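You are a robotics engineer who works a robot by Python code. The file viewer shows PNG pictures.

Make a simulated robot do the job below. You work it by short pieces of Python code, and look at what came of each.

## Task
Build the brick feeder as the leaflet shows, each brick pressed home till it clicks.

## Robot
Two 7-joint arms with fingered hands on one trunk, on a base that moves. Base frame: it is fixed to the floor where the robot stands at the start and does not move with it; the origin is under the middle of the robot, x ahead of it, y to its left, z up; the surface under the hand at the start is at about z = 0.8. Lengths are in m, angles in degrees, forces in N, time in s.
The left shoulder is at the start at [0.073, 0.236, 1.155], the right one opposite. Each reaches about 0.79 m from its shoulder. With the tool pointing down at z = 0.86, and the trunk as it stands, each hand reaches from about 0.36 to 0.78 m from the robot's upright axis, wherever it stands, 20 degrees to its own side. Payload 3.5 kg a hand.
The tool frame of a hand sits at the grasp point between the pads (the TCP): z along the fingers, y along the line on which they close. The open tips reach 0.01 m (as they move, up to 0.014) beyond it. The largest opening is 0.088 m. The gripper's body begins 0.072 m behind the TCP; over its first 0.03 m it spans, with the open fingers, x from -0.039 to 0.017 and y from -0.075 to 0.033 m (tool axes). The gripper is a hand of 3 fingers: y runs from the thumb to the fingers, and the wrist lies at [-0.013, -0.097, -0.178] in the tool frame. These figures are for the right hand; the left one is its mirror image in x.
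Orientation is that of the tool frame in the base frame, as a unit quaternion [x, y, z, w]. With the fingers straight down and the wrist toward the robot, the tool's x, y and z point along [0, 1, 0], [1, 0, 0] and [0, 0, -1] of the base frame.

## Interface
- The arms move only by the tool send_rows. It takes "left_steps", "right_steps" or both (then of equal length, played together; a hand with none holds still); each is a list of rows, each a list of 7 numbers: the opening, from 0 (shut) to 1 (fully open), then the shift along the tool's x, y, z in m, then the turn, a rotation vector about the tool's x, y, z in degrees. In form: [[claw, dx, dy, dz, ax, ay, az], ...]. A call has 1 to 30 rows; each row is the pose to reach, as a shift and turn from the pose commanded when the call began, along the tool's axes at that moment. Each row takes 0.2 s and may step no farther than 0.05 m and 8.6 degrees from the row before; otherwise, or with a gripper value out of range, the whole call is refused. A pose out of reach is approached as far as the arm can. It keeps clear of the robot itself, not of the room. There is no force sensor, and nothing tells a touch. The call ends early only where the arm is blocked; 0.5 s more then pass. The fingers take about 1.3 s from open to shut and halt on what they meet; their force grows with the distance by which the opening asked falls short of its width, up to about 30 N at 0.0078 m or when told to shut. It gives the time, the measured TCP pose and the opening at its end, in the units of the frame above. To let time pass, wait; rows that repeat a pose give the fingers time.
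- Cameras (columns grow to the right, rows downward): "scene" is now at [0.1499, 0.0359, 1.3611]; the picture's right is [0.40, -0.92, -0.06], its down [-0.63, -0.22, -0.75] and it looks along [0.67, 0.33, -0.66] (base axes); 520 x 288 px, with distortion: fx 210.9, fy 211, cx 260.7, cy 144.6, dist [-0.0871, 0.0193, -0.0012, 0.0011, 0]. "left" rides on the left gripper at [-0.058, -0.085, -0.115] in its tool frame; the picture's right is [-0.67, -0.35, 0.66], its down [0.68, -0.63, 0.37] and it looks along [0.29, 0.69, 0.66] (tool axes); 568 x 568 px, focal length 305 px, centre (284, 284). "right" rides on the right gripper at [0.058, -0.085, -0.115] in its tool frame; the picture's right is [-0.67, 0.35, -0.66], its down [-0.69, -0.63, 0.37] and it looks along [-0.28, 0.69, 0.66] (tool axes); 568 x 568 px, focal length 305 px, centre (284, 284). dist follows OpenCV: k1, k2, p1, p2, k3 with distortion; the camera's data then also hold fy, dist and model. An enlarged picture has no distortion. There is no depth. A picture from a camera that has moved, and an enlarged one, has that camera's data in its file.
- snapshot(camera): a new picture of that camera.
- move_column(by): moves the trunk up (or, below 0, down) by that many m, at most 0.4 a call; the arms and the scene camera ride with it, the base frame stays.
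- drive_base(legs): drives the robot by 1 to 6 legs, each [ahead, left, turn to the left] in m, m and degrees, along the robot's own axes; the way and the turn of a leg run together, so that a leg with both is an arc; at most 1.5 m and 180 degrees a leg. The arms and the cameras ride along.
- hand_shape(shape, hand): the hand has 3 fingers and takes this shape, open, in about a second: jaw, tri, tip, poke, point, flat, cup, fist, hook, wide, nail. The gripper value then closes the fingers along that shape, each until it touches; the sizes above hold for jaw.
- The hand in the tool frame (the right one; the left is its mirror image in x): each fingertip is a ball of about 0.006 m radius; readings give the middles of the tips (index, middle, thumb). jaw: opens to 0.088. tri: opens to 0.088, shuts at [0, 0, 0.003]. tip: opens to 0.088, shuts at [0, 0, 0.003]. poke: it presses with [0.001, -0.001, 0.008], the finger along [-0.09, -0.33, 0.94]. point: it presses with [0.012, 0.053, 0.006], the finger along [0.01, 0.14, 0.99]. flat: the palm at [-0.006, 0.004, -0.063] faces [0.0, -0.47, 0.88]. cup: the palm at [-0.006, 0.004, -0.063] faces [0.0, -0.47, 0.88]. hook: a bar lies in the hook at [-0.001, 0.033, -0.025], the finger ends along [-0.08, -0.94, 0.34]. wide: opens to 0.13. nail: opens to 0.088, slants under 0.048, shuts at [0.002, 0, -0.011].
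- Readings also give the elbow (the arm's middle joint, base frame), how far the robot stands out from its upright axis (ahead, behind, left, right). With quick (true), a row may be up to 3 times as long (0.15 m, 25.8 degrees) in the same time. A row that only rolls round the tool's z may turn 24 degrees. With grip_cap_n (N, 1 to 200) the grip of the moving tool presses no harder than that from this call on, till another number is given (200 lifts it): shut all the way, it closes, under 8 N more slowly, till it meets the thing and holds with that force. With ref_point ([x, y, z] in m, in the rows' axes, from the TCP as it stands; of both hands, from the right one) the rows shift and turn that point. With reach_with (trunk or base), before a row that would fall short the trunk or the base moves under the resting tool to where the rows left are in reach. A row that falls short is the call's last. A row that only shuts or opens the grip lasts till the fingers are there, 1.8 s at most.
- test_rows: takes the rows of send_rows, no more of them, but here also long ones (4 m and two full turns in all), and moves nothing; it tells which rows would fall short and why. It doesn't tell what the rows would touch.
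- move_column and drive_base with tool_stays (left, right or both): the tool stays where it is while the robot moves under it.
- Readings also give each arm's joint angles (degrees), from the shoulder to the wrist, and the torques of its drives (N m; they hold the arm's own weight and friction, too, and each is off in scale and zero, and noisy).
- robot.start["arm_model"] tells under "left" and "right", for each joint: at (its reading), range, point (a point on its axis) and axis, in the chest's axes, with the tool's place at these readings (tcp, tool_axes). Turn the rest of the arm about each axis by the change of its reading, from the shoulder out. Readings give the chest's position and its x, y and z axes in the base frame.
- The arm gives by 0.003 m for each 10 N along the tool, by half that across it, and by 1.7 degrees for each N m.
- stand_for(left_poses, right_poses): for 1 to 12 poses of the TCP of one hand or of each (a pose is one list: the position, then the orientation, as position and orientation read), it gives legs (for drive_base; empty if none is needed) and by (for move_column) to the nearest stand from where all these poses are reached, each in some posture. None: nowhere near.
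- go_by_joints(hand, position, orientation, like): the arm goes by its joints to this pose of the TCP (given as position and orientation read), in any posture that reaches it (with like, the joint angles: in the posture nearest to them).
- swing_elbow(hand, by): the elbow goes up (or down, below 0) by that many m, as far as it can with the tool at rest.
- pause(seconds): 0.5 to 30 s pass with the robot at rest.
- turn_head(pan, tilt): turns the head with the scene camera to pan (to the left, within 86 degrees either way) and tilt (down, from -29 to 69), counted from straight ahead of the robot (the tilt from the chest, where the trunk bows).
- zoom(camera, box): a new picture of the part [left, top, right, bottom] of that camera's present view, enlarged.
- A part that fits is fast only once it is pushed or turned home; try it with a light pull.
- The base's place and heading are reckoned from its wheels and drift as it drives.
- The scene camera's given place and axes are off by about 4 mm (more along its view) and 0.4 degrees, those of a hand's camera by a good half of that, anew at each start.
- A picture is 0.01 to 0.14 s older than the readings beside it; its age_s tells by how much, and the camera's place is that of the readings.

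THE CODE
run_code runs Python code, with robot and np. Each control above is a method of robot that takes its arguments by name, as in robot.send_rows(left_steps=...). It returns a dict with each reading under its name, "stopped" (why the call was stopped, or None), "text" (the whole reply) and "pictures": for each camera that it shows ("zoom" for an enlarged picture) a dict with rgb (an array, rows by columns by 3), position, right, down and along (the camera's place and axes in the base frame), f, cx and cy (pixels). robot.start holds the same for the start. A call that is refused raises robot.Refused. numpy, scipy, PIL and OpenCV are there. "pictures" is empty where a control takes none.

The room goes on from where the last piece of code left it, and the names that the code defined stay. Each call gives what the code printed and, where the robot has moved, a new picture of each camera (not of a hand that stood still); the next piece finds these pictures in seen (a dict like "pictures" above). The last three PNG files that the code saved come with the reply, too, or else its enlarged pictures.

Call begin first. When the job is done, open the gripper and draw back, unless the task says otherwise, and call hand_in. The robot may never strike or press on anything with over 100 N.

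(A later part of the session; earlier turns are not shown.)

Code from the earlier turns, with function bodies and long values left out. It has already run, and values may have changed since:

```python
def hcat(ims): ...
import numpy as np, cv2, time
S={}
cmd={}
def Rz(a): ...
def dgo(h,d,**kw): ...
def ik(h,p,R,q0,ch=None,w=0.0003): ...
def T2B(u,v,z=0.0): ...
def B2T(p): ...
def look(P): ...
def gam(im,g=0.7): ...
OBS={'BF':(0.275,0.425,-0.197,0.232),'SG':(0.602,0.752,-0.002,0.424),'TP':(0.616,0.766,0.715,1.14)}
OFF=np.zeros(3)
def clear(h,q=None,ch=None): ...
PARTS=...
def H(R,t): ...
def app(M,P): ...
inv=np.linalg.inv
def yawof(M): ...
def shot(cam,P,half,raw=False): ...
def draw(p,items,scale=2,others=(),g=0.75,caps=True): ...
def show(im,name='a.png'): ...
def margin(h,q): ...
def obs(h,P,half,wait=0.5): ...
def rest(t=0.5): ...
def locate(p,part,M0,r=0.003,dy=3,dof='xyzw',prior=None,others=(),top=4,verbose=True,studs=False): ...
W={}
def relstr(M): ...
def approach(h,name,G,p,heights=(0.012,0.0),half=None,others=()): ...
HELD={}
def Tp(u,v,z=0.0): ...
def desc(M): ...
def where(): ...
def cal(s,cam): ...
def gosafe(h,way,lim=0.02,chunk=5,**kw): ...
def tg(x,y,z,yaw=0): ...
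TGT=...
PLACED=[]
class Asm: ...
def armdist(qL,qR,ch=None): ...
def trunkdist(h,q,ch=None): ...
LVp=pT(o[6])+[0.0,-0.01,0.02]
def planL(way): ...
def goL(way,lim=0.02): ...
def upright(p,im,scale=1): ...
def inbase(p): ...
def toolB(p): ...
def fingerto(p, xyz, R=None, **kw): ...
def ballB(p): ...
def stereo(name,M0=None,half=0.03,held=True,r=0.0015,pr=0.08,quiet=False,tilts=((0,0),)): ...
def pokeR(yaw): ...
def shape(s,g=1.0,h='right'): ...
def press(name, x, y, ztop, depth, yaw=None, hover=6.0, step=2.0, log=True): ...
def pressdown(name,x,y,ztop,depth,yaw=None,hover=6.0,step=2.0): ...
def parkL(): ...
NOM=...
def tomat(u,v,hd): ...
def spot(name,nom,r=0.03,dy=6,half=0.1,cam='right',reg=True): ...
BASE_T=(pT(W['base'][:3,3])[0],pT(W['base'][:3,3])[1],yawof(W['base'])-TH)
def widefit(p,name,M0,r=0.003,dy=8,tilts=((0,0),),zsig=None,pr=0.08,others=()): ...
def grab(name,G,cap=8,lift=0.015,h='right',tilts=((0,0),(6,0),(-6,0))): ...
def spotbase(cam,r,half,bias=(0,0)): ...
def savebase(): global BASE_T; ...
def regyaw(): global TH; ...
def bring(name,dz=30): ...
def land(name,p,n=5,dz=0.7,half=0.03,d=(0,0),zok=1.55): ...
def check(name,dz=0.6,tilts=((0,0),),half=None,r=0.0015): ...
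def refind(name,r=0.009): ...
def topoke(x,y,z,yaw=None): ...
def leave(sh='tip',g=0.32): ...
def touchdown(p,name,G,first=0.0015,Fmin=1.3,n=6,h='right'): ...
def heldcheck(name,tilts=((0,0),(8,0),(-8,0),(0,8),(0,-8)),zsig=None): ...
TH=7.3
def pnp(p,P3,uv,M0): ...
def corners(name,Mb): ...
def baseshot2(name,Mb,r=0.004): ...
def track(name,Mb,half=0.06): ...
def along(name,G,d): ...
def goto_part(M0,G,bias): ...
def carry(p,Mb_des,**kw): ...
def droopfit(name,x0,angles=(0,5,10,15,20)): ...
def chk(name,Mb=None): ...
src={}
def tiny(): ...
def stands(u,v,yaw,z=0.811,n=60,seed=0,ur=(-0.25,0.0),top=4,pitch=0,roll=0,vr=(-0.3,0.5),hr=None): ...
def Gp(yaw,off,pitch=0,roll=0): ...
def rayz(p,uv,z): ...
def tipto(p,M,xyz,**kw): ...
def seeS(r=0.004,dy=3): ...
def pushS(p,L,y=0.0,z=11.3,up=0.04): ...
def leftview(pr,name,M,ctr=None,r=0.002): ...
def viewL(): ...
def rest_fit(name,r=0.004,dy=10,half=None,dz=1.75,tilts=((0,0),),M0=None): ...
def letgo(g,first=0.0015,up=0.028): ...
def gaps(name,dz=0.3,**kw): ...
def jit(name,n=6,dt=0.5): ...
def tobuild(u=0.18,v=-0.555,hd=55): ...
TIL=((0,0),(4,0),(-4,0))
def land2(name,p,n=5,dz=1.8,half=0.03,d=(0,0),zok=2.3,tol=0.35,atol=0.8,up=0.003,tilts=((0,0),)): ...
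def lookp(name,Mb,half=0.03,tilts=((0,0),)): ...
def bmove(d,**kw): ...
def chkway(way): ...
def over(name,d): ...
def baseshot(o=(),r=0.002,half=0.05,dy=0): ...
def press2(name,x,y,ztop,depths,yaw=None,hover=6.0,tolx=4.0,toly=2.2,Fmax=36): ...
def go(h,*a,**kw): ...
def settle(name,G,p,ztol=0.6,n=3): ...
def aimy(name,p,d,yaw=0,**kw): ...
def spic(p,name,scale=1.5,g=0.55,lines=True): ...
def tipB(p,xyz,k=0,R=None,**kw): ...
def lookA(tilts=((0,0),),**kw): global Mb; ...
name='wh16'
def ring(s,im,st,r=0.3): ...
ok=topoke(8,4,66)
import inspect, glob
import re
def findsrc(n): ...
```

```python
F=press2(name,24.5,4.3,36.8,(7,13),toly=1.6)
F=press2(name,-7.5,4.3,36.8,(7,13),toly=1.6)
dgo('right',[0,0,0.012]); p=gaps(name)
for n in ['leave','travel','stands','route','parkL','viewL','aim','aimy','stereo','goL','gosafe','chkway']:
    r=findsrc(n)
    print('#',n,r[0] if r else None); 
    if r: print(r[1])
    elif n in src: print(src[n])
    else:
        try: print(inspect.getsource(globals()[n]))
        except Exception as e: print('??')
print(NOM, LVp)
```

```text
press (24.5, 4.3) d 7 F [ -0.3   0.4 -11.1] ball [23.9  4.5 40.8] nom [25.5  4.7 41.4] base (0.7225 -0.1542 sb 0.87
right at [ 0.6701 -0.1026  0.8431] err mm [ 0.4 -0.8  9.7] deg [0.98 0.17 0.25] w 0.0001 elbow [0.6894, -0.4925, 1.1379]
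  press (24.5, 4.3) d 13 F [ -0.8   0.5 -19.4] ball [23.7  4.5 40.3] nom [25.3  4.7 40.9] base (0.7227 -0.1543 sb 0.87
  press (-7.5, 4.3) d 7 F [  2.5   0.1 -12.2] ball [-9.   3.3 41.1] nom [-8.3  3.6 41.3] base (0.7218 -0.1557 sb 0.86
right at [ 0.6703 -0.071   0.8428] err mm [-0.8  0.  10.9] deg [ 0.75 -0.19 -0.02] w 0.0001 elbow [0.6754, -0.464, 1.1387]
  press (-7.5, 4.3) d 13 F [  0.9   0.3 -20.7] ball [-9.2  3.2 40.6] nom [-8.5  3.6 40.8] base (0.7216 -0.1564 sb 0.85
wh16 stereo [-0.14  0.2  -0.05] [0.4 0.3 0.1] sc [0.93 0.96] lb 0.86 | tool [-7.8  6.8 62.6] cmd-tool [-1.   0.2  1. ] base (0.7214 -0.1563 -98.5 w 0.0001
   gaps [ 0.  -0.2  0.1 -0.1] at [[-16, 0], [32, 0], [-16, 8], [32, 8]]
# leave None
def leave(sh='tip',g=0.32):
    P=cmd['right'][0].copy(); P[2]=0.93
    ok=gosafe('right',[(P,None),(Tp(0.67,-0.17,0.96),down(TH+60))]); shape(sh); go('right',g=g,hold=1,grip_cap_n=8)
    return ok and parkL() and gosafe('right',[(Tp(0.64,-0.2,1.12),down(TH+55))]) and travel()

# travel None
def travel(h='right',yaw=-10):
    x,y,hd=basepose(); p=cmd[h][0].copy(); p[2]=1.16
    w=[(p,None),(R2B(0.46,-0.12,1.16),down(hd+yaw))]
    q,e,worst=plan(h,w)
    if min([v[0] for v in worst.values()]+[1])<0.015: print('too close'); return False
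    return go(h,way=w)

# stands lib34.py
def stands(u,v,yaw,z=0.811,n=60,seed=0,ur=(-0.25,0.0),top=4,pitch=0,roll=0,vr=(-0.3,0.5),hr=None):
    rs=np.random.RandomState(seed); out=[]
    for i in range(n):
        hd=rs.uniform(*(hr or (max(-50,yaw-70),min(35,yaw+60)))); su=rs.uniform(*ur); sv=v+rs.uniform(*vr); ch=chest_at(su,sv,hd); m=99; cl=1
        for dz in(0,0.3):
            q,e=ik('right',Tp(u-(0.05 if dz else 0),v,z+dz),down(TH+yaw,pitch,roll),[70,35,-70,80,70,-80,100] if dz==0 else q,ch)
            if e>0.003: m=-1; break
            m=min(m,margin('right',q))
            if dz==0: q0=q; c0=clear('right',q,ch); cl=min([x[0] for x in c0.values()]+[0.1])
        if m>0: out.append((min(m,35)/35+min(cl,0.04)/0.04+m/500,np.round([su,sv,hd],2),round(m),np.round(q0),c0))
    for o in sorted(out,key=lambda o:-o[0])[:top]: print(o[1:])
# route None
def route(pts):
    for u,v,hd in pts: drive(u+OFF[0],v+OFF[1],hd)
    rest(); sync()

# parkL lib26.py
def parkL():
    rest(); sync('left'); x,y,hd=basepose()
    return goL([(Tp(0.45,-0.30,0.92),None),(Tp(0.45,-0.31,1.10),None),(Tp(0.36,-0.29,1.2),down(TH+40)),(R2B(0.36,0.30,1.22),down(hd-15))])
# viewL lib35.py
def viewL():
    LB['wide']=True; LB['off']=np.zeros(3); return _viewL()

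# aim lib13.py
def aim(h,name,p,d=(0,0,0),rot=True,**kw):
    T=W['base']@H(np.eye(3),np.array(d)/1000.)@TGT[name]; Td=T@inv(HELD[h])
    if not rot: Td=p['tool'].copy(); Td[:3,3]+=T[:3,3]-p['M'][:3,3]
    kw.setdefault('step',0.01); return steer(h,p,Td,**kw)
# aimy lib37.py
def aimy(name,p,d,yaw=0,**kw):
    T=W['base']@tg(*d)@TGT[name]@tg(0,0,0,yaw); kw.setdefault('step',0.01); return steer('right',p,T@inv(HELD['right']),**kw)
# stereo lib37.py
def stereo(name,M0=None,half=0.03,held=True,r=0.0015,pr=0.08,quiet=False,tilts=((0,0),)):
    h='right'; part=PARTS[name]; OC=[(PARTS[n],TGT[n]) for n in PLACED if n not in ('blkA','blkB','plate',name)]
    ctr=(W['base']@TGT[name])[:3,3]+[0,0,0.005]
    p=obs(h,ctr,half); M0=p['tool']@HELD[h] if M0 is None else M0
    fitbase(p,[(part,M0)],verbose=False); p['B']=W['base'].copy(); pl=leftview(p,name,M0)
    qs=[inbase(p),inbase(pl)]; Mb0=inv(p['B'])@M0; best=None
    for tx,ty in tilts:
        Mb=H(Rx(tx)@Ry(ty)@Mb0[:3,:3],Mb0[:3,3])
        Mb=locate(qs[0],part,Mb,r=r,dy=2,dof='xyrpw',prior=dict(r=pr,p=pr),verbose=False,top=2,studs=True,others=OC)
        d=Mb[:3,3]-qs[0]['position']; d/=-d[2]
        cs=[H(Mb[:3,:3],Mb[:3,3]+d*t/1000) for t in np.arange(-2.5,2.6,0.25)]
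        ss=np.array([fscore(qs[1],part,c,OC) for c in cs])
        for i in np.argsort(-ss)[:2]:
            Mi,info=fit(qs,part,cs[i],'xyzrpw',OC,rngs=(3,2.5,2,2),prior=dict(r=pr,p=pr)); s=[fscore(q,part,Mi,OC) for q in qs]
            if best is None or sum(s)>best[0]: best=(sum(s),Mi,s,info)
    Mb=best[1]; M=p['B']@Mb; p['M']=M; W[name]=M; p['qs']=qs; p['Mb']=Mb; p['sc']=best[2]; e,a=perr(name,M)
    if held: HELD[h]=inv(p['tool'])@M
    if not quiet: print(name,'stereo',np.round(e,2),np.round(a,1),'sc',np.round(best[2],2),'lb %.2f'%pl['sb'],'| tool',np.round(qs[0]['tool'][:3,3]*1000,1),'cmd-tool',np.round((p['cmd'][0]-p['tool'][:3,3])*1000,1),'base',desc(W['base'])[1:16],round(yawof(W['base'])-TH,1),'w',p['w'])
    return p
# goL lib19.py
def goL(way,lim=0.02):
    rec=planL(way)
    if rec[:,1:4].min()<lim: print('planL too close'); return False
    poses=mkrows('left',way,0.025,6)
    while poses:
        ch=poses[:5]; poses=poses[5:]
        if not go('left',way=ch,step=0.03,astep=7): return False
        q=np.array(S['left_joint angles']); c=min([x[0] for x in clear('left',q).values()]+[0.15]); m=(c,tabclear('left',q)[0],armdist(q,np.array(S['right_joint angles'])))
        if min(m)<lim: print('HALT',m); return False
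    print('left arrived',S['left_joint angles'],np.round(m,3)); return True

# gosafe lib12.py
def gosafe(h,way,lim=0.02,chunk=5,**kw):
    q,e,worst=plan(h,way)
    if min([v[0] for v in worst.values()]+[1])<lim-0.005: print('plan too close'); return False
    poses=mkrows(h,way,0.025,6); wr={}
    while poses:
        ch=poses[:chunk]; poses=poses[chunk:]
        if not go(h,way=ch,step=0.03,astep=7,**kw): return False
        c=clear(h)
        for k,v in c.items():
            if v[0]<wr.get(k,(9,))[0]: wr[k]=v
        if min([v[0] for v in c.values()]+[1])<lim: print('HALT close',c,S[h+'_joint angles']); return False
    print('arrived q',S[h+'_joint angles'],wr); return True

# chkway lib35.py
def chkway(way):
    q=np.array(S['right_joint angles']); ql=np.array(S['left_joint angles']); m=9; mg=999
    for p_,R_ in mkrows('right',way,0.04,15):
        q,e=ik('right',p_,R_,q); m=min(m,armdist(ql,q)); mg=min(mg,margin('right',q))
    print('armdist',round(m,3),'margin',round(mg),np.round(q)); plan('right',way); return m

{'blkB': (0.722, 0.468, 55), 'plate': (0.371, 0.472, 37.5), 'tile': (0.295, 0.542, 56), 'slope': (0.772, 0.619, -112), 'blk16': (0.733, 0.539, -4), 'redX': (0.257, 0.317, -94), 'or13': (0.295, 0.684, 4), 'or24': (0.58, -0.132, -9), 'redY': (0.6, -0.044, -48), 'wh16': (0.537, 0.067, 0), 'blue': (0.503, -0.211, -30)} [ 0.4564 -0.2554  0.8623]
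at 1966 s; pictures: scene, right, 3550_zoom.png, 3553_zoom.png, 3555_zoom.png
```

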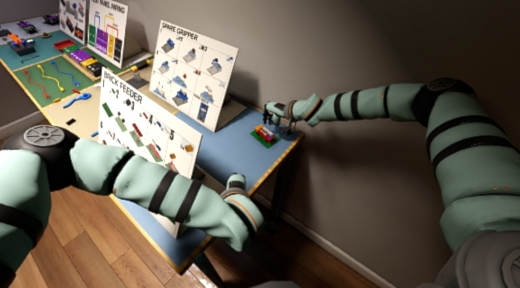

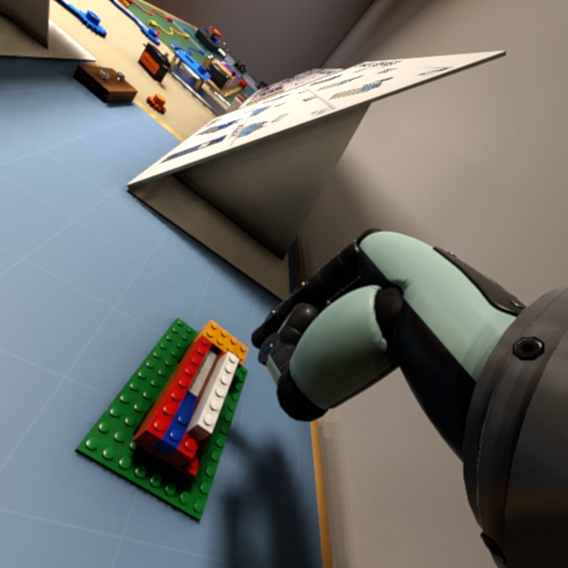

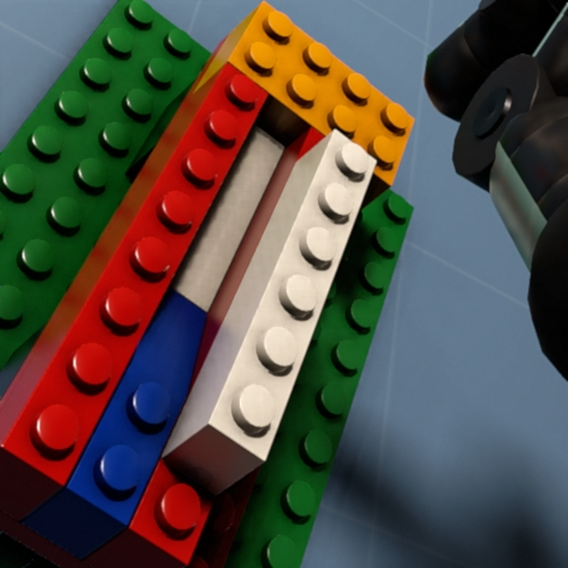

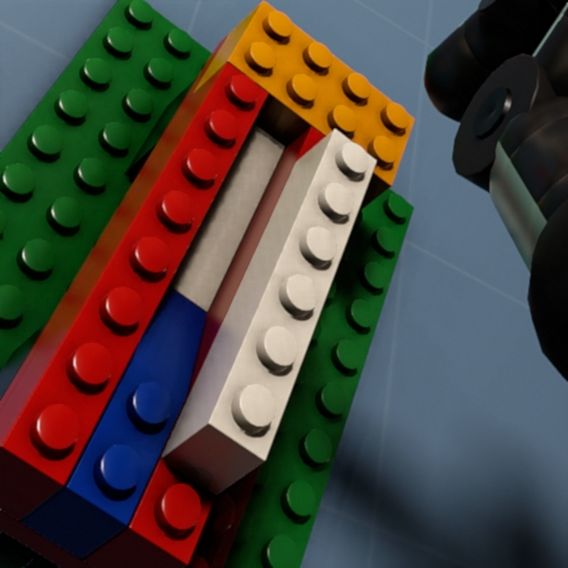

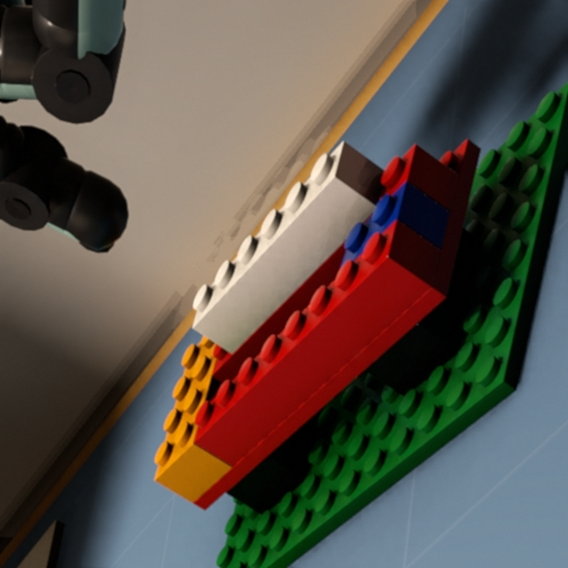

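```python
PLACED.append('wh16'); ASM=Asm(); savebase()
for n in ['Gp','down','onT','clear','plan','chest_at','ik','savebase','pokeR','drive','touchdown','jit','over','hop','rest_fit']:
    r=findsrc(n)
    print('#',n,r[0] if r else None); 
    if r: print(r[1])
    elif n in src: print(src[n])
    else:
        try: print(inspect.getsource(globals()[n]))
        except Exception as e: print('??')
for n in ['blk16','blue','or13']: print(n,np.round(TGT[n][:3,3]*1000,1),yawof(TGT[n]),PARTS[n].a)
print(TH,OFF,where(),BASE_T)
```

```text
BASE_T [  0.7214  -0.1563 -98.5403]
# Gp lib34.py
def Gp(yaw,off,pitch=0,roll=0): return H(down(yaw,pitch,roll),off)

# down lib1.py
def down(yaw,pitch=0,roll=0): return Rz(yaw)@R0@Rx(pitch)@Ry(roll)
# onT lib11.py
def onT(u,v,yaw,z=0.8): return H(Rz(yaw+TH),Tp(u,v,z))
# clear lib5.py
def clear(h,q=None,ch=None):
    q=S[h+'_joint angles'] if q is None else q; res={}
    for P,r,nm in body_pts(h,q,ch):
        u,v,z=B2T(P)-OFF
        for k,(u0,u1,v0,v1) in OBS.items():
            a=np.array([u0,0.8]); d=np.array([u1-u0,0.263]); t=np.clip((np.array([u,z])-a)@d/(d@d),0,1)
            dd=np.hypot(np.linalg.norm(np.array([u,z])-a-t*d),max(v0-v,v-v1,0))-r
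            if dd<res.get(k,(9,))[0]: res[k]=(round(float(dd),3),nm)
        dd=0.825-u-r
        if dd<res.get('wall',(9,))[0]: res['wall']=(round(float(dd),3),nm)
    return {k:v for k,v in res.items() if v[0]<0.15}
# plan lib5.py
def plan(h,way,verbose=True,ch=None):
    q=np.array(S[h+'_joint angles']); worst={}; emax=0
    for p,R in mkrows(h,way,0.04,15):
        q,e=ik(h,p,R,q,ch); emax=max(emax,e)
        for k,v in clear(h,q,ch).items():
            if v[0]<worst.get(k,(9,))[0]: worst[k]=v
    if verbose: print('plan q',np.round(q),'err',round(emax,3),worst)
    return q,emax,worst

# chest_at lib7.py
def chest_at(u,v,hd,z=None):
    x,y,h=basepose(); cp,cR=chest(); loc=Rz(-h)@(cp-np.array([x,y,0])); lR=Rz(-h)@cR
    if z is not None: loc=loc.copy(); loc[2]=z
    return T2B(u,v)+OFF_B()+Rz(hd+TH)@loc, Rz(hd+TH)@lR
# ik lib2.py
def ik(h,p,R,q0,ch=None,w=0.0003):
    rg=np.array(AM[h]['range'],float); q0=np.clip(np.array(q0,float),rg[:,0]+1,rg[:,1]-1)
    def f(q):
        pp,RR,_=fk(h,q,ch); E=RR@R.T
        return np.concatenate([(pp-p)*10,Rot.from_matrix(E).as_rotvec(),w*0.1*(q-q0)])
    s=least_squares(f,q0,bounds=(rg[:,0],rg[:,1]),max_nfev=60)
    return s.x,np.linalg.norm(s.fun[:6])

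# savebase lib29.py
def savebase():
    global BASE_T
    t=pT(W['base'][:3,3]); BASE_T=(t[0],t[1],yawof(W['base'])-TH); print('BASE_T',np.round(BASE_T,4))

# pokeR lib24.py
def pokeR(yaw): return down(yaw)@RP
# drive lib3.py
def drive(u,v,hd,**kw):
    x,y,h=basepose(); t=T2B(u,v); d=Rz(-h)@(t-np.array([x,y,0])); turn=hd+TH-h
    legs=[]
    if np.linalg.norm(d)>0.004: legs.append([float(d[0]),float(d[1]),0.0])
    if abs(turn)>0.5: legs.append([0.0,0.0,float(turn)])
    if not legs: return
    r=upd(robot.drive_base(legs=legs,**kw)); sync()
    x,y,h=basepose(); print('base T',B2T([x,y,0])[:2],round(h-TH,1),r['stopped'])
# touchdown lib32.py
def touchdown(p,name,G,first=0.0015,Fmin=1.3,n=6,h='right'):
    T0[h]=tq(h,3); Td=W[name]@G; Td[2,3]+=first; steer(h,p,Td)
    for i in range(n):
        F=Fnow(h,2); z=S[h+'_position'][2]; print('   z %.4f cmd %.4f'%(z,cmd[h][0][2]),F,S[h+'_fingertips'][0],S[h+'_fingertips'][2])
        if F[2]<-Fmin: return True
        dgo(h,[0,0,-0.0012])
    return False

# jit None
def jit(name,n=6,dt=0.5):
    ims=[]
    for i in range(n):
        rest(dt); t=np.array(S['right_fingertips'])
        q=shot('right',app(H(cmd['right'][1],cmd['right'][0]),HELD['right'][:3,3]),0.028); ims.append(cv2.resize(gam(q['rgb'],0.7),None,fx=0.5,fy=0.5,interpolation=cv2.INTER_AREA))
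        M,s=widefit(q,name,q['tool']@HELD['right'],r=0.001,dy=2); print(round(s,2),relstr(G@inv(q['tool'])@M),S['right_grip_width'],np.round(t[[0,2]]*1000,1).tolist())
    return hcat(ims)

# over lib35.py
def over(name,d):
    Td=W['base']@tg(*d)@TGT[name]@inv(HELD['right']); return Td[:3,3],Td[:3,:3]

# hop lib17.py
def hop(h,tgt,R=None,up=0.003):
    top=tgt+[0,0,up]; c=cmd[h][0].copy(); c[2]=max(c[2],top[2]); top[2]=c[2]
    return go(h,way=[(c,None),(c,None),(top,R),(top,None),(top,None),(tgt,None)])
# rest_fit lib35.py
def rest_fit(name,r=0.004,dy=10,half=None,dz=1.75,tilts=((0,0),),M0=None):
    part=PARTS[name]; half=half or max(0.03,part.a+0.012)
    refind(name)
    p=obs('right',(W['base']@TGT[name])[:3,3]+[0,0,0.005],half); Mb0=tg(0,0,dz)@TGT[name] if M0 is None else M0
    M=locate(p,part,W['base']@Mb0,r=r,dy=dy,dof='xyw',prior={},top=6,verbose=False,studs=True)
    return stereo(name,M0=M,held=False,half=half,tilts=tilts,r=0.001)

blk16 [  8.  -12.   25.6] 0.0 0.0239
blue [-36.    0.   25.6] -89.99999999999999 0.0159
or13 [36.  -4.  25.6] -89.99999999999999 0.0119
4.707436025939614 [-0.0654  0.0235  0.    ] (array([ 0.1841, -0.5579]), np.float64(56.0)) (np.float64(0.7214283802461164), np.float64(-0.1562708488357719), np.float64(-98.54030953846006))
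at 1966 s; pictures: none, as the robot has not moved
```

```python
TGT['blk16']=tg(8,-12,25.6,180)
print(OBS)
for pitch,roll in [(-0.5,0),(-0.5,5),(-0.5,10),(-0.5,-5)]:
    G=Gp(0,(0,0,0.0107),pitch,roll); Td=W['base']@TGT['blk16']@G
    q,e=ik('right',Td[:3,3],Td[:3,:3],S['right_joint angles']); print(pitch,roll,np.round(q),round(e,4),margin('right',q),clear('right',q),round(armdist(np.array(S['left_joint angles']),q),3))
stands(0.733,0.539,-4,ur=(-0.1,0.05),vr=(-0.1,0.35),hr=(-10,40),n=50,roll=0)
```

```text
{'BF': (0.275, 0.425, -0.197, 0.232), 'SG': (0.602, 0.752, -0.002, 0.424), 'TP': (0.616, 0.766, 0.715, 1.14)}
-0.5 0 [  85.   54. -102.   77.   86.  -27.   35.] 0.0 45.36767196407045 {'SG': (0.114, 'palm'), 'wall': (0.049, 'wrist')} 0.11
-0.5 5 [ 82.  54. -97.  74. 100. -27.  21.] 0.0001 49.88675309421994 {'SG': (0.117, 'palm'), 'wall': (0.034, 'wrist')} 0.121
-0.5 10 [  98.   47. -131.   70.   -3.   14.  128.] 0.0 16.147861859816487 {'SG': (0.12, 'palm'), 'wall': (0.018, 'wrist')} 0.133
-0.5 -5 [ 107.   40. -143.   78.   32.   -5.  105.] 0.0005 3.998801065106619 {'SG': (0.112, 'palm'), 'wall': (0.064, 'wrist')} 0.098
(array([ 0.03,  0.87, 11.88]), 58, array([ 52.,  62., -55.,  62.,  71., -48.,  49.]), {'SG': (0.057, 'wrist'), 'TP': (0.092, 'cam'), 'wall': (0.039, 'palm')})
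(array([-0.01,  0.73, 19.54]), 58, array([ 62.,  58., -67.,  60.,  67., -52.,  69.]), {'BF': (0.126, 'upper'), 'SG': (0.057, 'wrist'), 'TP': (0.092, 'cam'), 'wall': (0.039, 'palm')})
(array([-0.01,  0.7 , 18.81]), 57, array([ 64.,  53., -68.,  59.,  65., -55.,  73.]), {'BF': (0.109, 'upper'), 'SG': (0.057, 'wrist'), 'TP': (0.092, 'cam'), 'wall': (0.039, 'palm')})
(array([ 0.01,  0.71, 17.44]), 55, array([ 63.,  56., -69.,  65.,  64., -56.,  76.]), {'BF': (0.099, 'upper'), 'SG': (0.057, 'wrist'), 'TP': (0.092, 'cam'), 'wall': (0.039, 'palm')})
at 1966 s; pictures: none, as the robot has not moved
```

```python
name='blk16'
ok=leave('tip',0.68); print(ok)
if ok:
    tomat(-0.01,0.73,20); look(Tp(0.70,0.54,0.8))
    print(where())
```

```text
plan q [ 130.   43. -147.   96.   79.  -21.   95.] err 0.0 {'SG': (0.12, 'palm'), 'wall': (0.023, 'wrist'), 'BF': (0.125, 'cam')}
arrived q [130.0, 43.8, -146.4, 97.2, 76.6, -21.6, 97.2] {'SG': (0.124, 'palm'), 'wall': (0.066, 'wrist'), 'BF': (0.124, 'cam')}
ikerr 0.000 leaf 0.091 table 0.096 arm 0.053 trunk -0.006 margin 10 [ 80. 113. -32. 125. 141. -93.  58.]
left arrived [70.2, 113.1, -20.5, 123.7, 142.2, -94.0, 58.2] [0.15  0.368 0.358]
plan q [ 151.   55. -141.  103.  116.  -43.   74.] err 0.0 {'BF': (0.127, 'cam'), 'SG': (0.121, 'fing'), 'wall': (0.12, 'palm')}
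arrived q [142.5, 62.8, -126.5, 104.3, 109.8, -56.5, 81.0] {'wall': (0.136, 'palm')}
plan q [ 159.   57. -128.  117.  120.  -66.  105.] err 0.0 {'wall': (0.143, 'palm'), 'BF': (0.145, 'thumb')}
True
base T [-0.2201 -0.5386] 55.0 None
base T [-0.2237 -0.5332] 3.8 None
base T [-0.2189  0.7503] 19.6 None
base T [-0.0816  0.7536] 19.7 None
(array([-0.0165,  0.7301]), np.float64(19.7))
at 2005 s; pictures: scene, right, left
```

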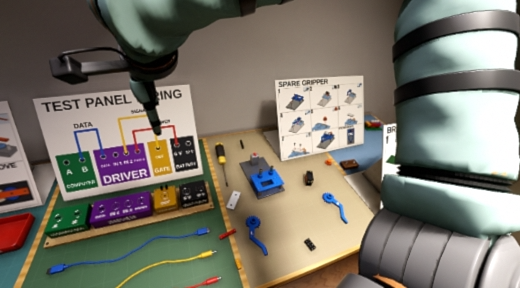

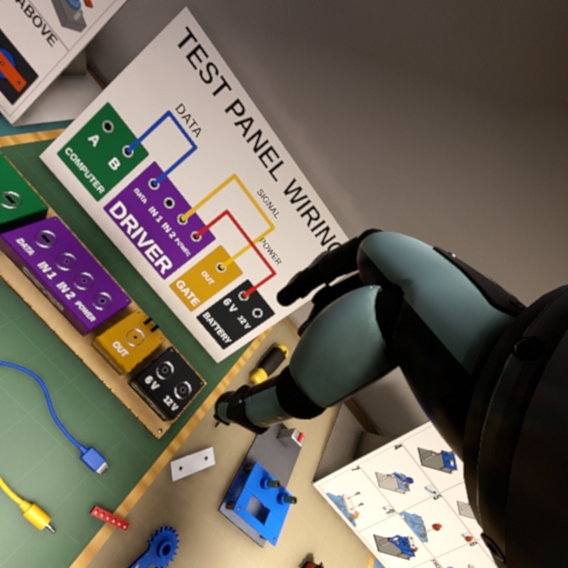

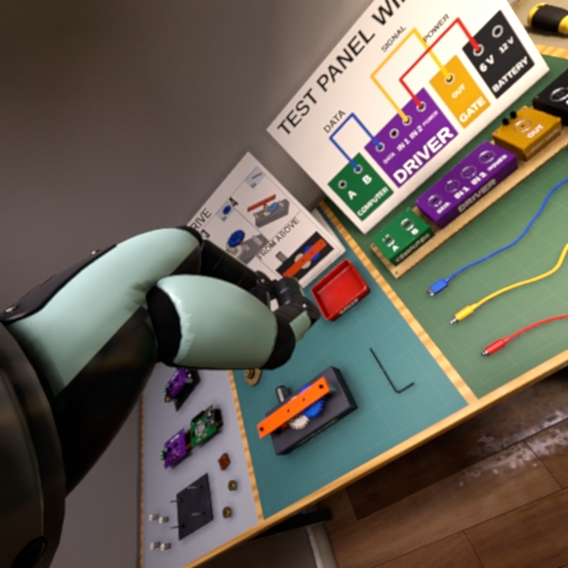

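```python
p=spot(name,NOM[name],cam='scene',reg=False,half=0.09); print(desc(W[name]), B2T(W[name][:3,3])-OFF)
show(draw(p,[(PARTS[name],W[name])],1,g=0.6))
```

```text
blk16 T(0.7580 0.5166 0.8000) yawT -4.58 pitch 0.00 roll 0.00 {'n': 258, 'inl': 232, 'rms': 0.75, 'sig': array([0.51, 0.15, 0.56])} [0.88, 0.88, 0.88, 0.88, 0.77]
T(0.7580 0.5166 0.8000) yawT -4.58 pitch 0.00 roll 0.00 [0.758  0.5166 0.8   ]
at 2005 s; pictures: a.png
```

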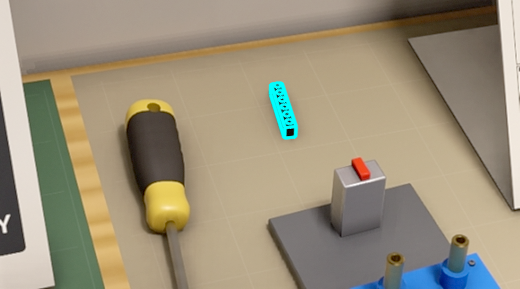

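```python
p=spot(name,NOM[name],cam='scene',reg=True,half=0.09)
G=Gp(0,(0,0,0.0107),-0.5,1)
Td=W[name]@G; P=Td[:3,3]
way=[(P+T2B(-0.08,0.0,0.33),Td[:3,:3]),(P+T2B(-0.01,0,0.15),None),(P+[0,0,0.06],None)]
chkway(way)
if gosafe('right',way):
    p=spot(name,NOM[name],r=0.015,half=0.06); show(draw(p,[(PARTS[name],W[name])],1,g=0.6))
```

```text
blk16 T(0.7579 0.5166 0.8000) yawT -4.59 pitch 0.00 roll 0.00 {'n': 258, 'inl': 226, 'rms': 0.72, 'sig': array([0.5 , 0.15, 0.56])} [0.88, 0.88, 0.88, 0.87, 0.77]
OFF [-0.0405  0.0011  0.    ]
armdist 0.322 margin 21 [  93.   61. -122.   58.  101.  -30.   61.]
plan q [  93.   61. -122.   58.  101.  -30.   61.] err 0.0 {'wall': (0.03, 'fing'), 'SG': (0.063, 'flange'), 'TP': (0.107, 'cam')}
plan q [  93.   61. -122.   58.  101.  -30.   61.] err 0.0 {'wall': (0.03, 'fing'), 'SG': (0.063, 'flange'), 'TP': (0.107, 'cam')}
arrived q [94.9, 62.7, -122.9, 60.6, 99.2, -30.8, 62.7] {'SG': (0.063, 'flange'), 'wall': (0.032, 'fing'), 'TP': (0.11, 'cam')}
blk16 T(0.7265 0.5373 0.8000) yawT -4.77 pitch 0.00 roll 0.00 {'n': 261, 'inl': 225, 'rms': 0.56, 'sig': array([0.08, 0.05, 0.19])} [0.73, 0.73, 0.73, 0.7, 0.73]
OFF [-0.047  -0.0005  0.    ]
at 2015 s; pictures: scene, right, a.png
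```

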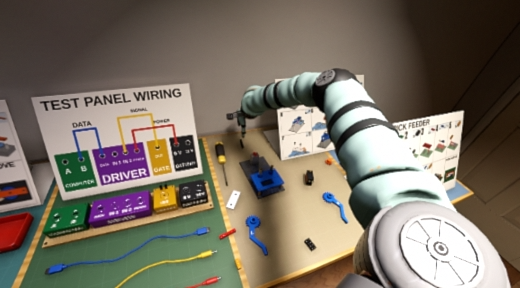

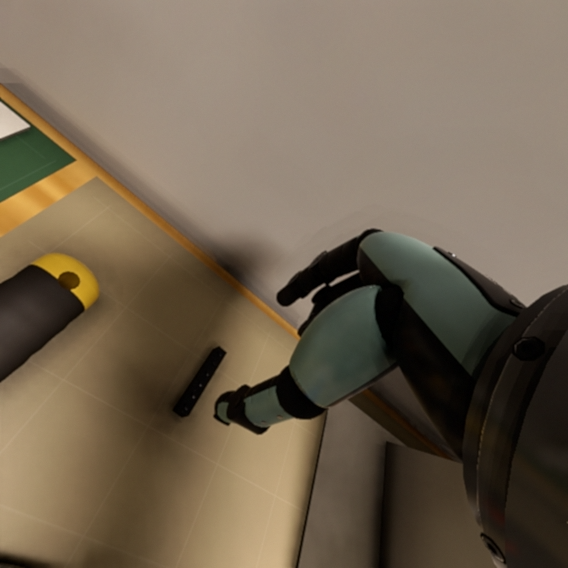

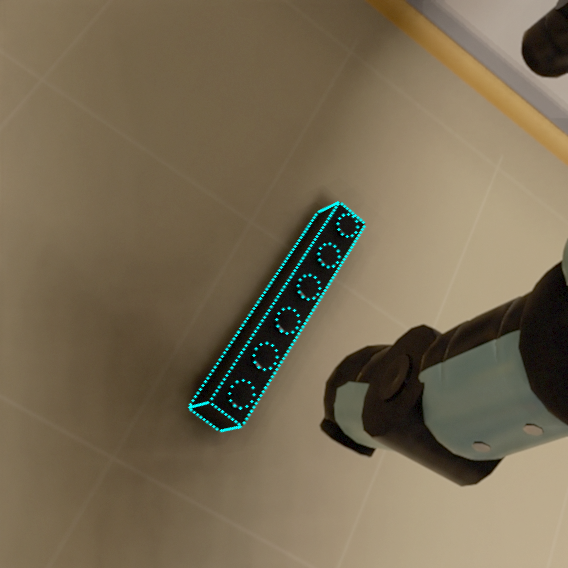

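```python
print(np.round(p['tips']*1000,1),p['w'])
p=approach('right',name,G,p,(0.03,0.012,0.0)); p=settle(name,G,p)
show(draw(p,[(PARTS[name],W[name])],1,g=0.55))
```

```text
[[ -0.3  36.6   2.9]
 [ -7.7  -3.  -39. ]
 [  1.1 -37.    3.1]] 0.0614
blk16 T(0.7336 0.5382 0.7996) yawT -4.72 pitch 0.00 roll 0.00 {'n': 247, 'inl': 236, 'rms': 0.71, 'sig': array([0.19, 0.12, 0.32, 0.13])} [0.81, 0.81, 0.81]
  dz 0.03 err mm [-0.52  0.23 30.36] deg [ 0.17 -0.32 -0.12] {'SG': (0.061, 'flange'), 'TP': (0.102, 'cam'), 'wall': (0.033, 'fing')}
blk16 T(0.7332 0.5381 0.7995) yawT -4.62 pitch 0.00 roll 0.00 {'n': 248, 'inl': 231, 'rms': 0.58, 'sig': array([0.19, 0.12, 0.28, 0.11])} [0.84, 0.84, 0.84]
  dz 0.012 err mm [-0.22  0.41 11.93] deg [ 0.28  0.19 -0.26] {'SG': (0.059, 'wrist'), 'TP': (0.099, 'cam'), 'wall': (0.032, 'fing')}
blk16 T(0.7339 0.5381 0.7995) yawT -4.55 pitch 0.00 roll 0.00 {'n': 260, 'inl': 234, 'rms': 0.57, 'sig': array([0.19, 0.13, 0.28, 0.11])} [0.8, 0.8, 0.8]
  dz 0.0 err mm [ 0.02 -0.49 -0.02] deg [-0.33 -0.06  0.2 ] {'SG': (0.055, 'wrist'), 'TP': (0.096, 'cam'), 'wall': (0.031, 'fing')}
tips [[36.6, -0.6, 8.1], [-37.0, 0.5, 7.2]]
at 2019 s; pictures: scene, right, a.png
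```

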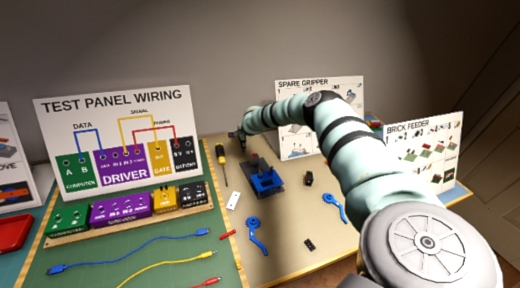

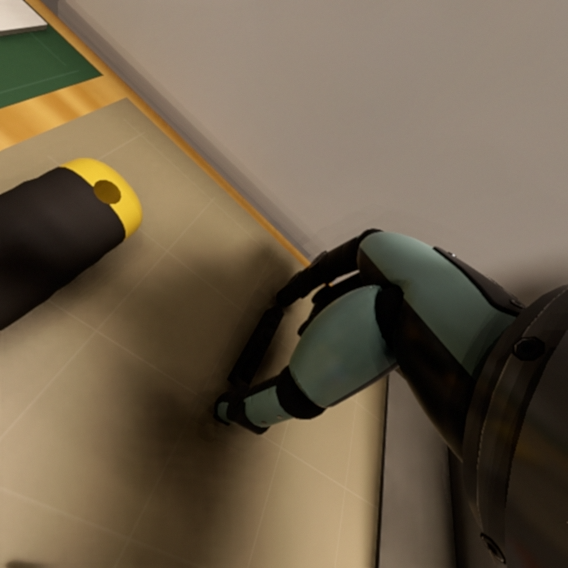

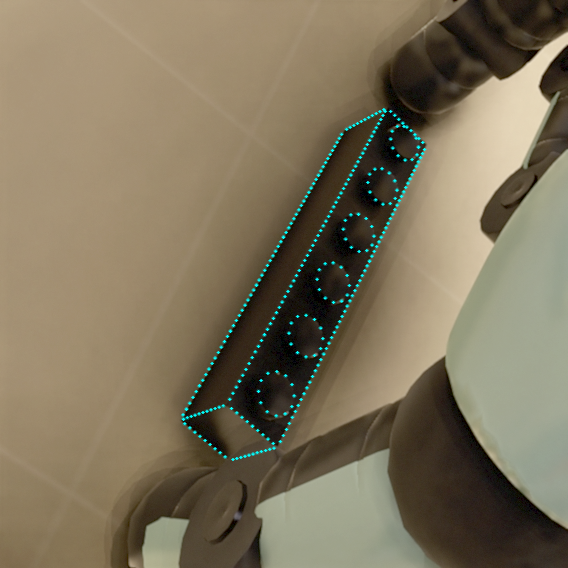

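```python
p,s=grab(name,G,cap=7,lift=0.015)
im=jit(name,4,0.5); show(im)
```

```text
closed w 0.0416 sc 0.82 mm [-0.5   0.49  0.06] deg [ 0.35 -0.75  0.11] tips in part [[25.9, -0.5, 7.5], [-29.4, -0.7, 9.8]]
lifted w 0.0418 sc 0.85 mm [-0.8   0.3   0.06] deg [ 0.12 -0.09  0.12]
0.85 mm [-0.8   0.31  0.06] deg [ 0.18 -0.14  0.14] 0.0418 [[-0.1, 25.3, 3.0], [-0.3, -30.0, 1.0]]
0.85 mm [-0.76  0.31  0.06] deg [ 0.16 -0.01  0.09] 0.0418 [[-0.1, 25.3, 3.0], [-0.3, -30.0, 1.0]]
0.88 mm [-0.81  0.31  0.06] deg [ 0.2  -0.06  0.12] 0.0418 [[-0.1, 25.3, 3.0], [-0.3, -30.0, 1.0]]
0.87 mm [-0.79  0.31  0.06] deg [ 0.19 -0.06  0.11] 0.0418 [[-0.1, 25.3, 3.0], [-0.3, -30.0, 1.0]]
at 2025 s; pictures: scene, right, a.png
```

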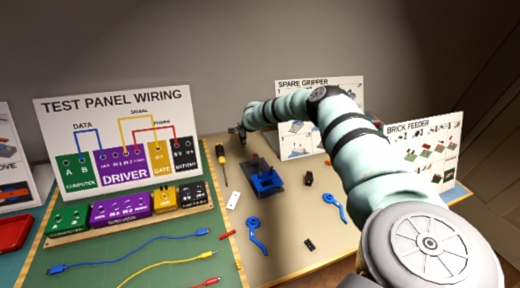

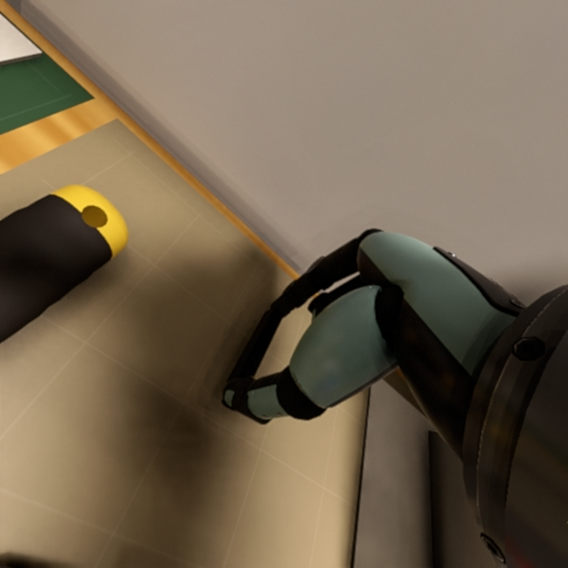

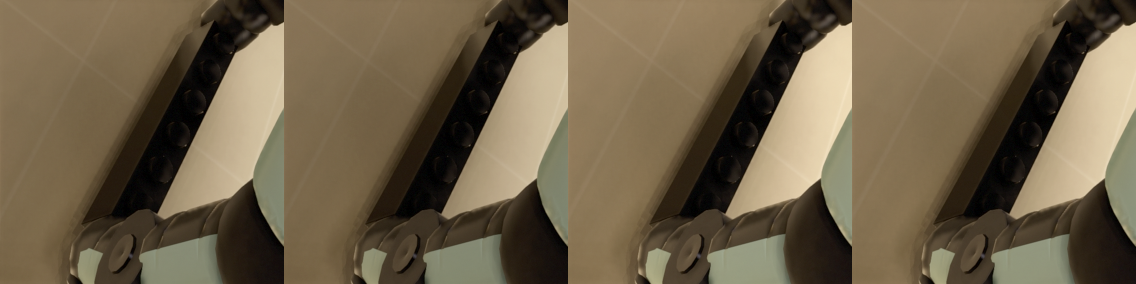

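```python
T=H(cmd['right'][1],cmd['right'][0])@HELD['right']
a=shot('right',app(T,np.array([0.023,0,0.007])),0.012); b=shot('right',app(T,np.array([-0.023,0,0.007])),0.014); c=shot('scene',T[:3,3]+[0,0,0.01],0.04)
M=a['tool']@HELD['right']
show(hcat([gam(a['rgb'],0.5),gam(b['rgb'],0.5),cv2.resize(gam(c['rgb'],0.6),(int(520*568/288*0.8),int(568*0.8)))]))
```

```text
at 2025 s; pictures: a.png
```

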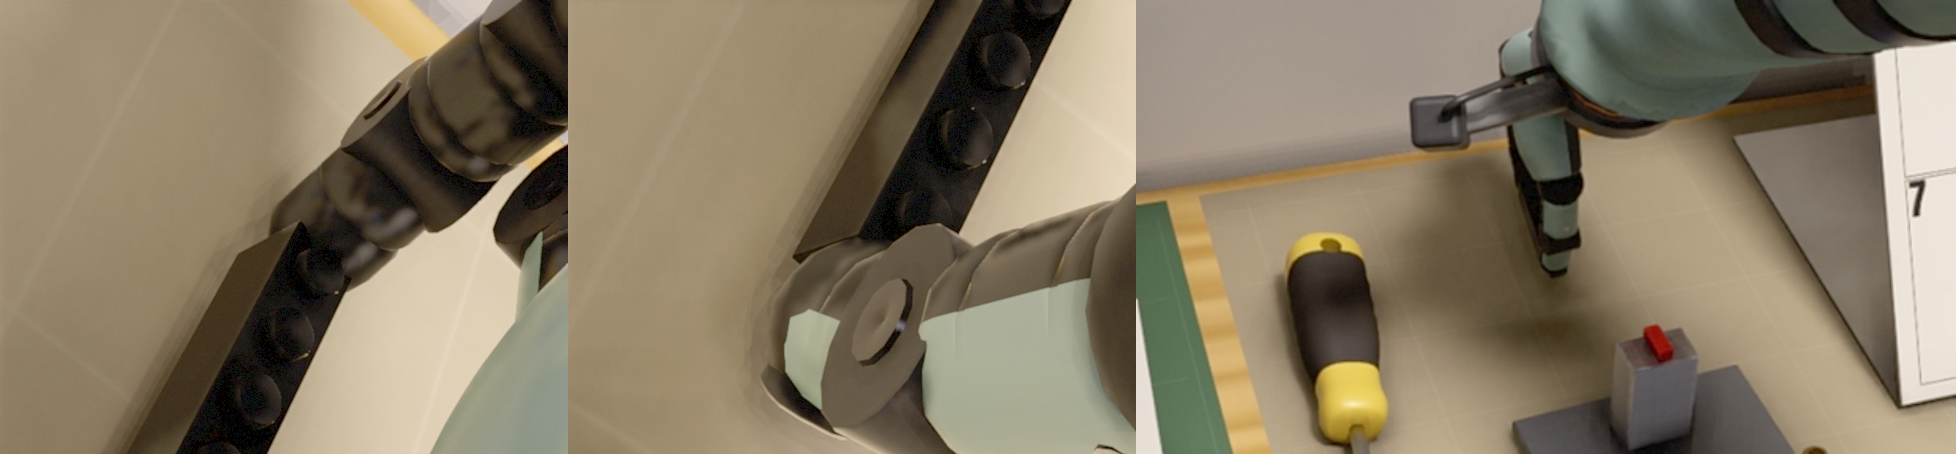

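```python
dgo('right',[0,0,-0.0147],step=0.005)
print(np.round(np.array(S['right_fingertips'])*1000,1).tolist())
go('right',g=0.62,hold=3)
p=obs('right',W[name][:3,3]-[0,0,0.015],0.036); M0=W[name].copy(); M0[2,3]-=0.015
M,s=widefit(p,name,M0,r=0.003,dy=4,tilts=((0,0),(6,0),(-6,0))); print(desc(M),s,p['w'],np.round(p['tips']*1000,1).tolist()); W[name]=M
print('tips',np.round(app(inv(W[name])@p['tool'],p['tips'][[0,2]])*1000,1).tolist())
show(draw(p,[(PARTS[name],M)],1,g=0.55))
```

```text
[[-0.1, 25.3, 3.0], [-7.9, -1.9, -48.9], [-0.3, -30.0, 1.0]]
T(0.7328 0.5386 0.8007) yawT -4.43 pitch 0.01 roll -0.42 0.8190890639729865 0.0561 [[0.1, 32.4, 3.7], [-8.5, -2.7, -39.7], [0.0, -34.2, 2.6]]
tips [[34.3, -0.5, 5.7], [-32.3, -0.8, 6.3]]
at 2028 s; pictures: scene, right, a.png
```

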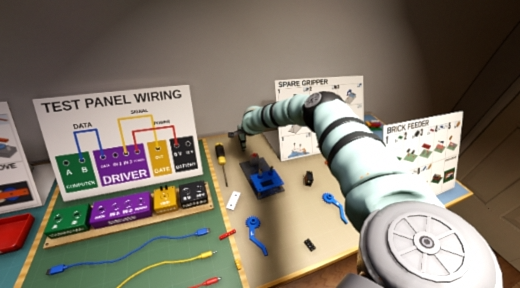

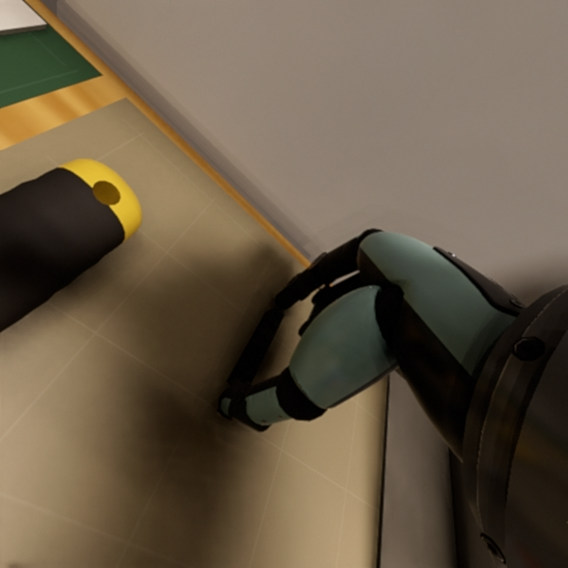

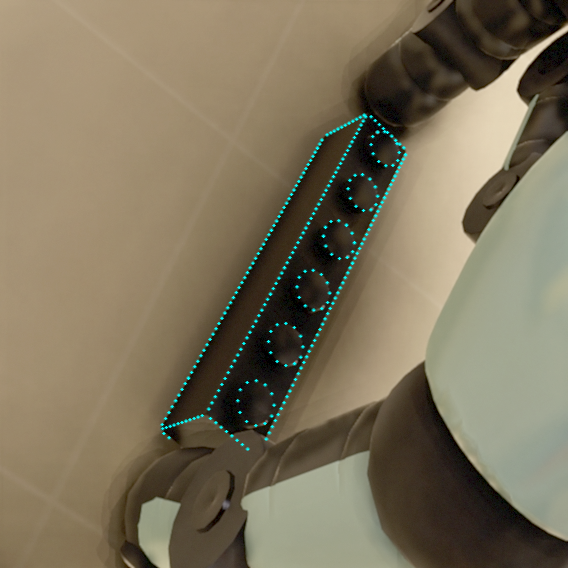

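```python
W[name]=locate(p,PARTS[name],H(Rz(yawof(W[name])),[W[name][0,3],W[name][1,3],0.7996]),r=0.002,dy=1.5,top=3)
G=Gp(0,(0,0,0.0103),-1.2,1)
p=approach('right',name,G,p,(0.004,0.0)); p=settle(name,G,p)
p,s=grab(name,G,cap=6,lift=0.012)
im=jit(name,4,4); show(im)
```

```text
blk16 T(0.7335 0.5381 0.7995) yawT -4.38 pitch 0.00 roll 0.00 {'n': 243, 'inl': 222, 'rms': 0.6, 'sig': array([0.22, 0.14, 0.3 , 0.12])} [0.81, 0.81, 0.8]
blk16 T(0.7335 0.5386 0.7994) yawT -4.43 pitch 0.00 roll 0.00 {'n': 250, 'inl': 216, 'rms': 0.55, 'sig': array([0.23, 0.13, 0.3 , 0.11])} [0.82, 0.82, 0.82]
  dz 0.004 err mm [-0.74 -0.22  3.65] deg [0.02 0.09 0.14] {'SG': (0.057, 'wrist'), 'TP': (0.097, 'cam'), 'wall': (0.036, 'fing')}
blk16 T(0.7333 0.5379 0.7993) yawT -4.49 pitch 0.00 roll 0.00 {'n': 242, 'inl': 218, 'rms': 0.55, 'sig': array([0.21, 0.14, 0.31, 0.12])} [0.77, 0.79, 0.77]
  dz 0.0 err mm [0.73 0.27 1.46] deg [-0.22 -0.28 -0.39] {'SG': (0.058, 'wrist'), 'TP': (0.095, 'cam'), 'wall': (0.034, 'fing')}
  settle mm [-0.87  0.35  0.73] deg [-0.19 -0.13 -0.39]
  settle mm [-0.05  0.18  1.04] deg [-0.13 -0.14 -0.43]
  settle mm [-0.96 -0.2   0.36] deg [-0.07 -0.14 -0.37]
tips [[31.5, -0.3, 7.7], [-34.9, -0.4, 7.0]]
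closed w 0.0418 sc 0.76 mm [ 6.14 -0.14 -0.47] deg [-0.17 -1.03  0.34] tips in part [[18.5, -0.1, 8.0], [-38.1, 0.3, 8.7]]
lifted w 0.0418 sc 0.67 mm [ 7.25 -0.06 -0.48] deg [ 0.42 -1.14  0.14]
0.67 mm [ 7.15  0.17 -0.48] deg [ 0.48 -1.16  0.27] 0.0422 [[0.3, 25.5, 2.9], [-0.4, -30.9, 2.5]]
0.65 mm [ 7.57  0.06 -0.48] deg [ 0.41 -1.3   0.61] 0.0418 [[0.3, 25.5, 2.9], [-0.8, -31.2, 1.7]]
0.64 mm [ 7.04 -0.44 -0.48] deg [-0.1  -0.11  1.54] 0.0421 [[0.3, 25.5, 2.9], [-1.0, -30.9, 2.8]]
0.65 mm [ 7.13  0.04 -0.48] deg [ 0.33 -0.98  0.5 ] 0.042 [[0.3, 25.5, 2.9], [-0.3, -31.1, 2.1]]
at 2054 s; pictures: scene, right, a.png
```

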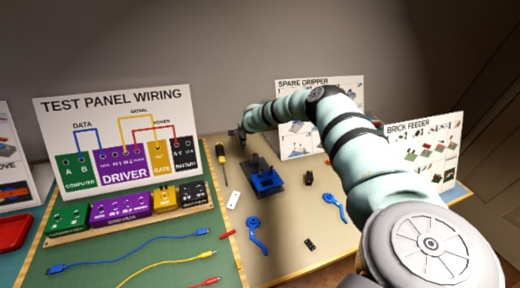

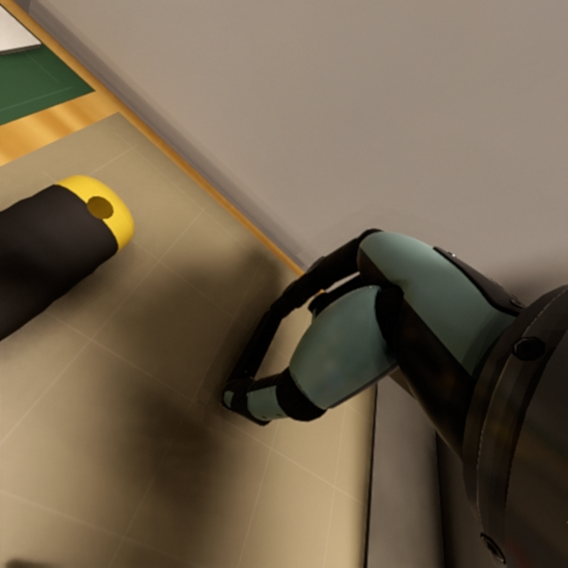

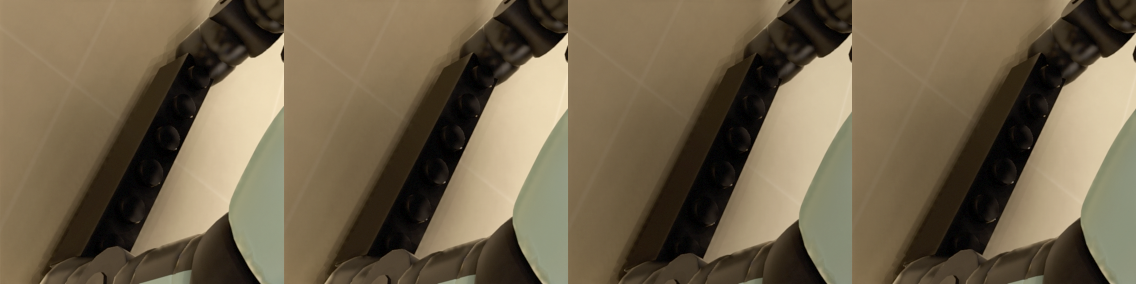

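```python
go('right',g=0.0,hold=3,grip_cap_n=7.5)
HELD['right']=HELD['right']@H(np.eye(3),[-0.008,0,0])
p=obs('right',app(H(cmd['right'][1],cmd['right'][0]),HELD['right'][:3,3]),0.036)
M=locate(p,PARTS[name],p['tool']@HELD['right'],r=0.001,dy=1.5,dof='xyrpw',prior=dict(r=0.05,p=0.05),top=3,studs=True); HELD['right']=inv(p['tool'])@M
print(relstr(G@HELD['right']),np.round(app(inv(HELD['right']),p['tips'][[0,2]])*1000,1).tolist()); i1=draw(p,[(PARTS[name],M)],1,g=0.55)
for i in range(6):
    rest(1.5); print(np.round(np.array(S['right_fingertips'])[[0,2]]*1000,1).tolist(),S['right_grip_width'])
p=obs('right',M[:3,3],0.036); show(hcat([i1,gam(p['rgb'],0.55)]))
```

```text
blk16 T(0.7334 0.5377 0.8083) yawT -3.62 pitch -1.54 roll 0.57 {'n': 184, 'inl': 134, 'rms': 0.56, 'sig': array([0.2 , 0.13, 0.79, 0.8 , 0.41])} [0.74, 0.73, 0.74]
mm [-0.23  0.06 -0.64] deg [ 0.83 -1.26  1.21] [[25.1, -0.7, 6.7], [-29.8, 1.0, 9.3]]
[[-0.3, 24.6, 4.2], [0.3, -30.3, 1.7]] 0.0416
[[-0.3, 24.6, 4.2], [0.3, -30.3, 1.7]] 0.0416
[[-0.3, 24.6, 4.2], [0.3, -30.3, 1.7]] 0.0416
[[-0.3, 24.6, 4.2], [0.3, -30.3, 1.7]] 0.0416
[[-0.3, 24.6, 4.2], [0.3, -30.3, 1.7]] 0.0416
[[-0.3, 24.6, 4.2], [1.1, -30.0, 1.6]] 0.0416
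at 2065 s; pictures: scene, a.png
```

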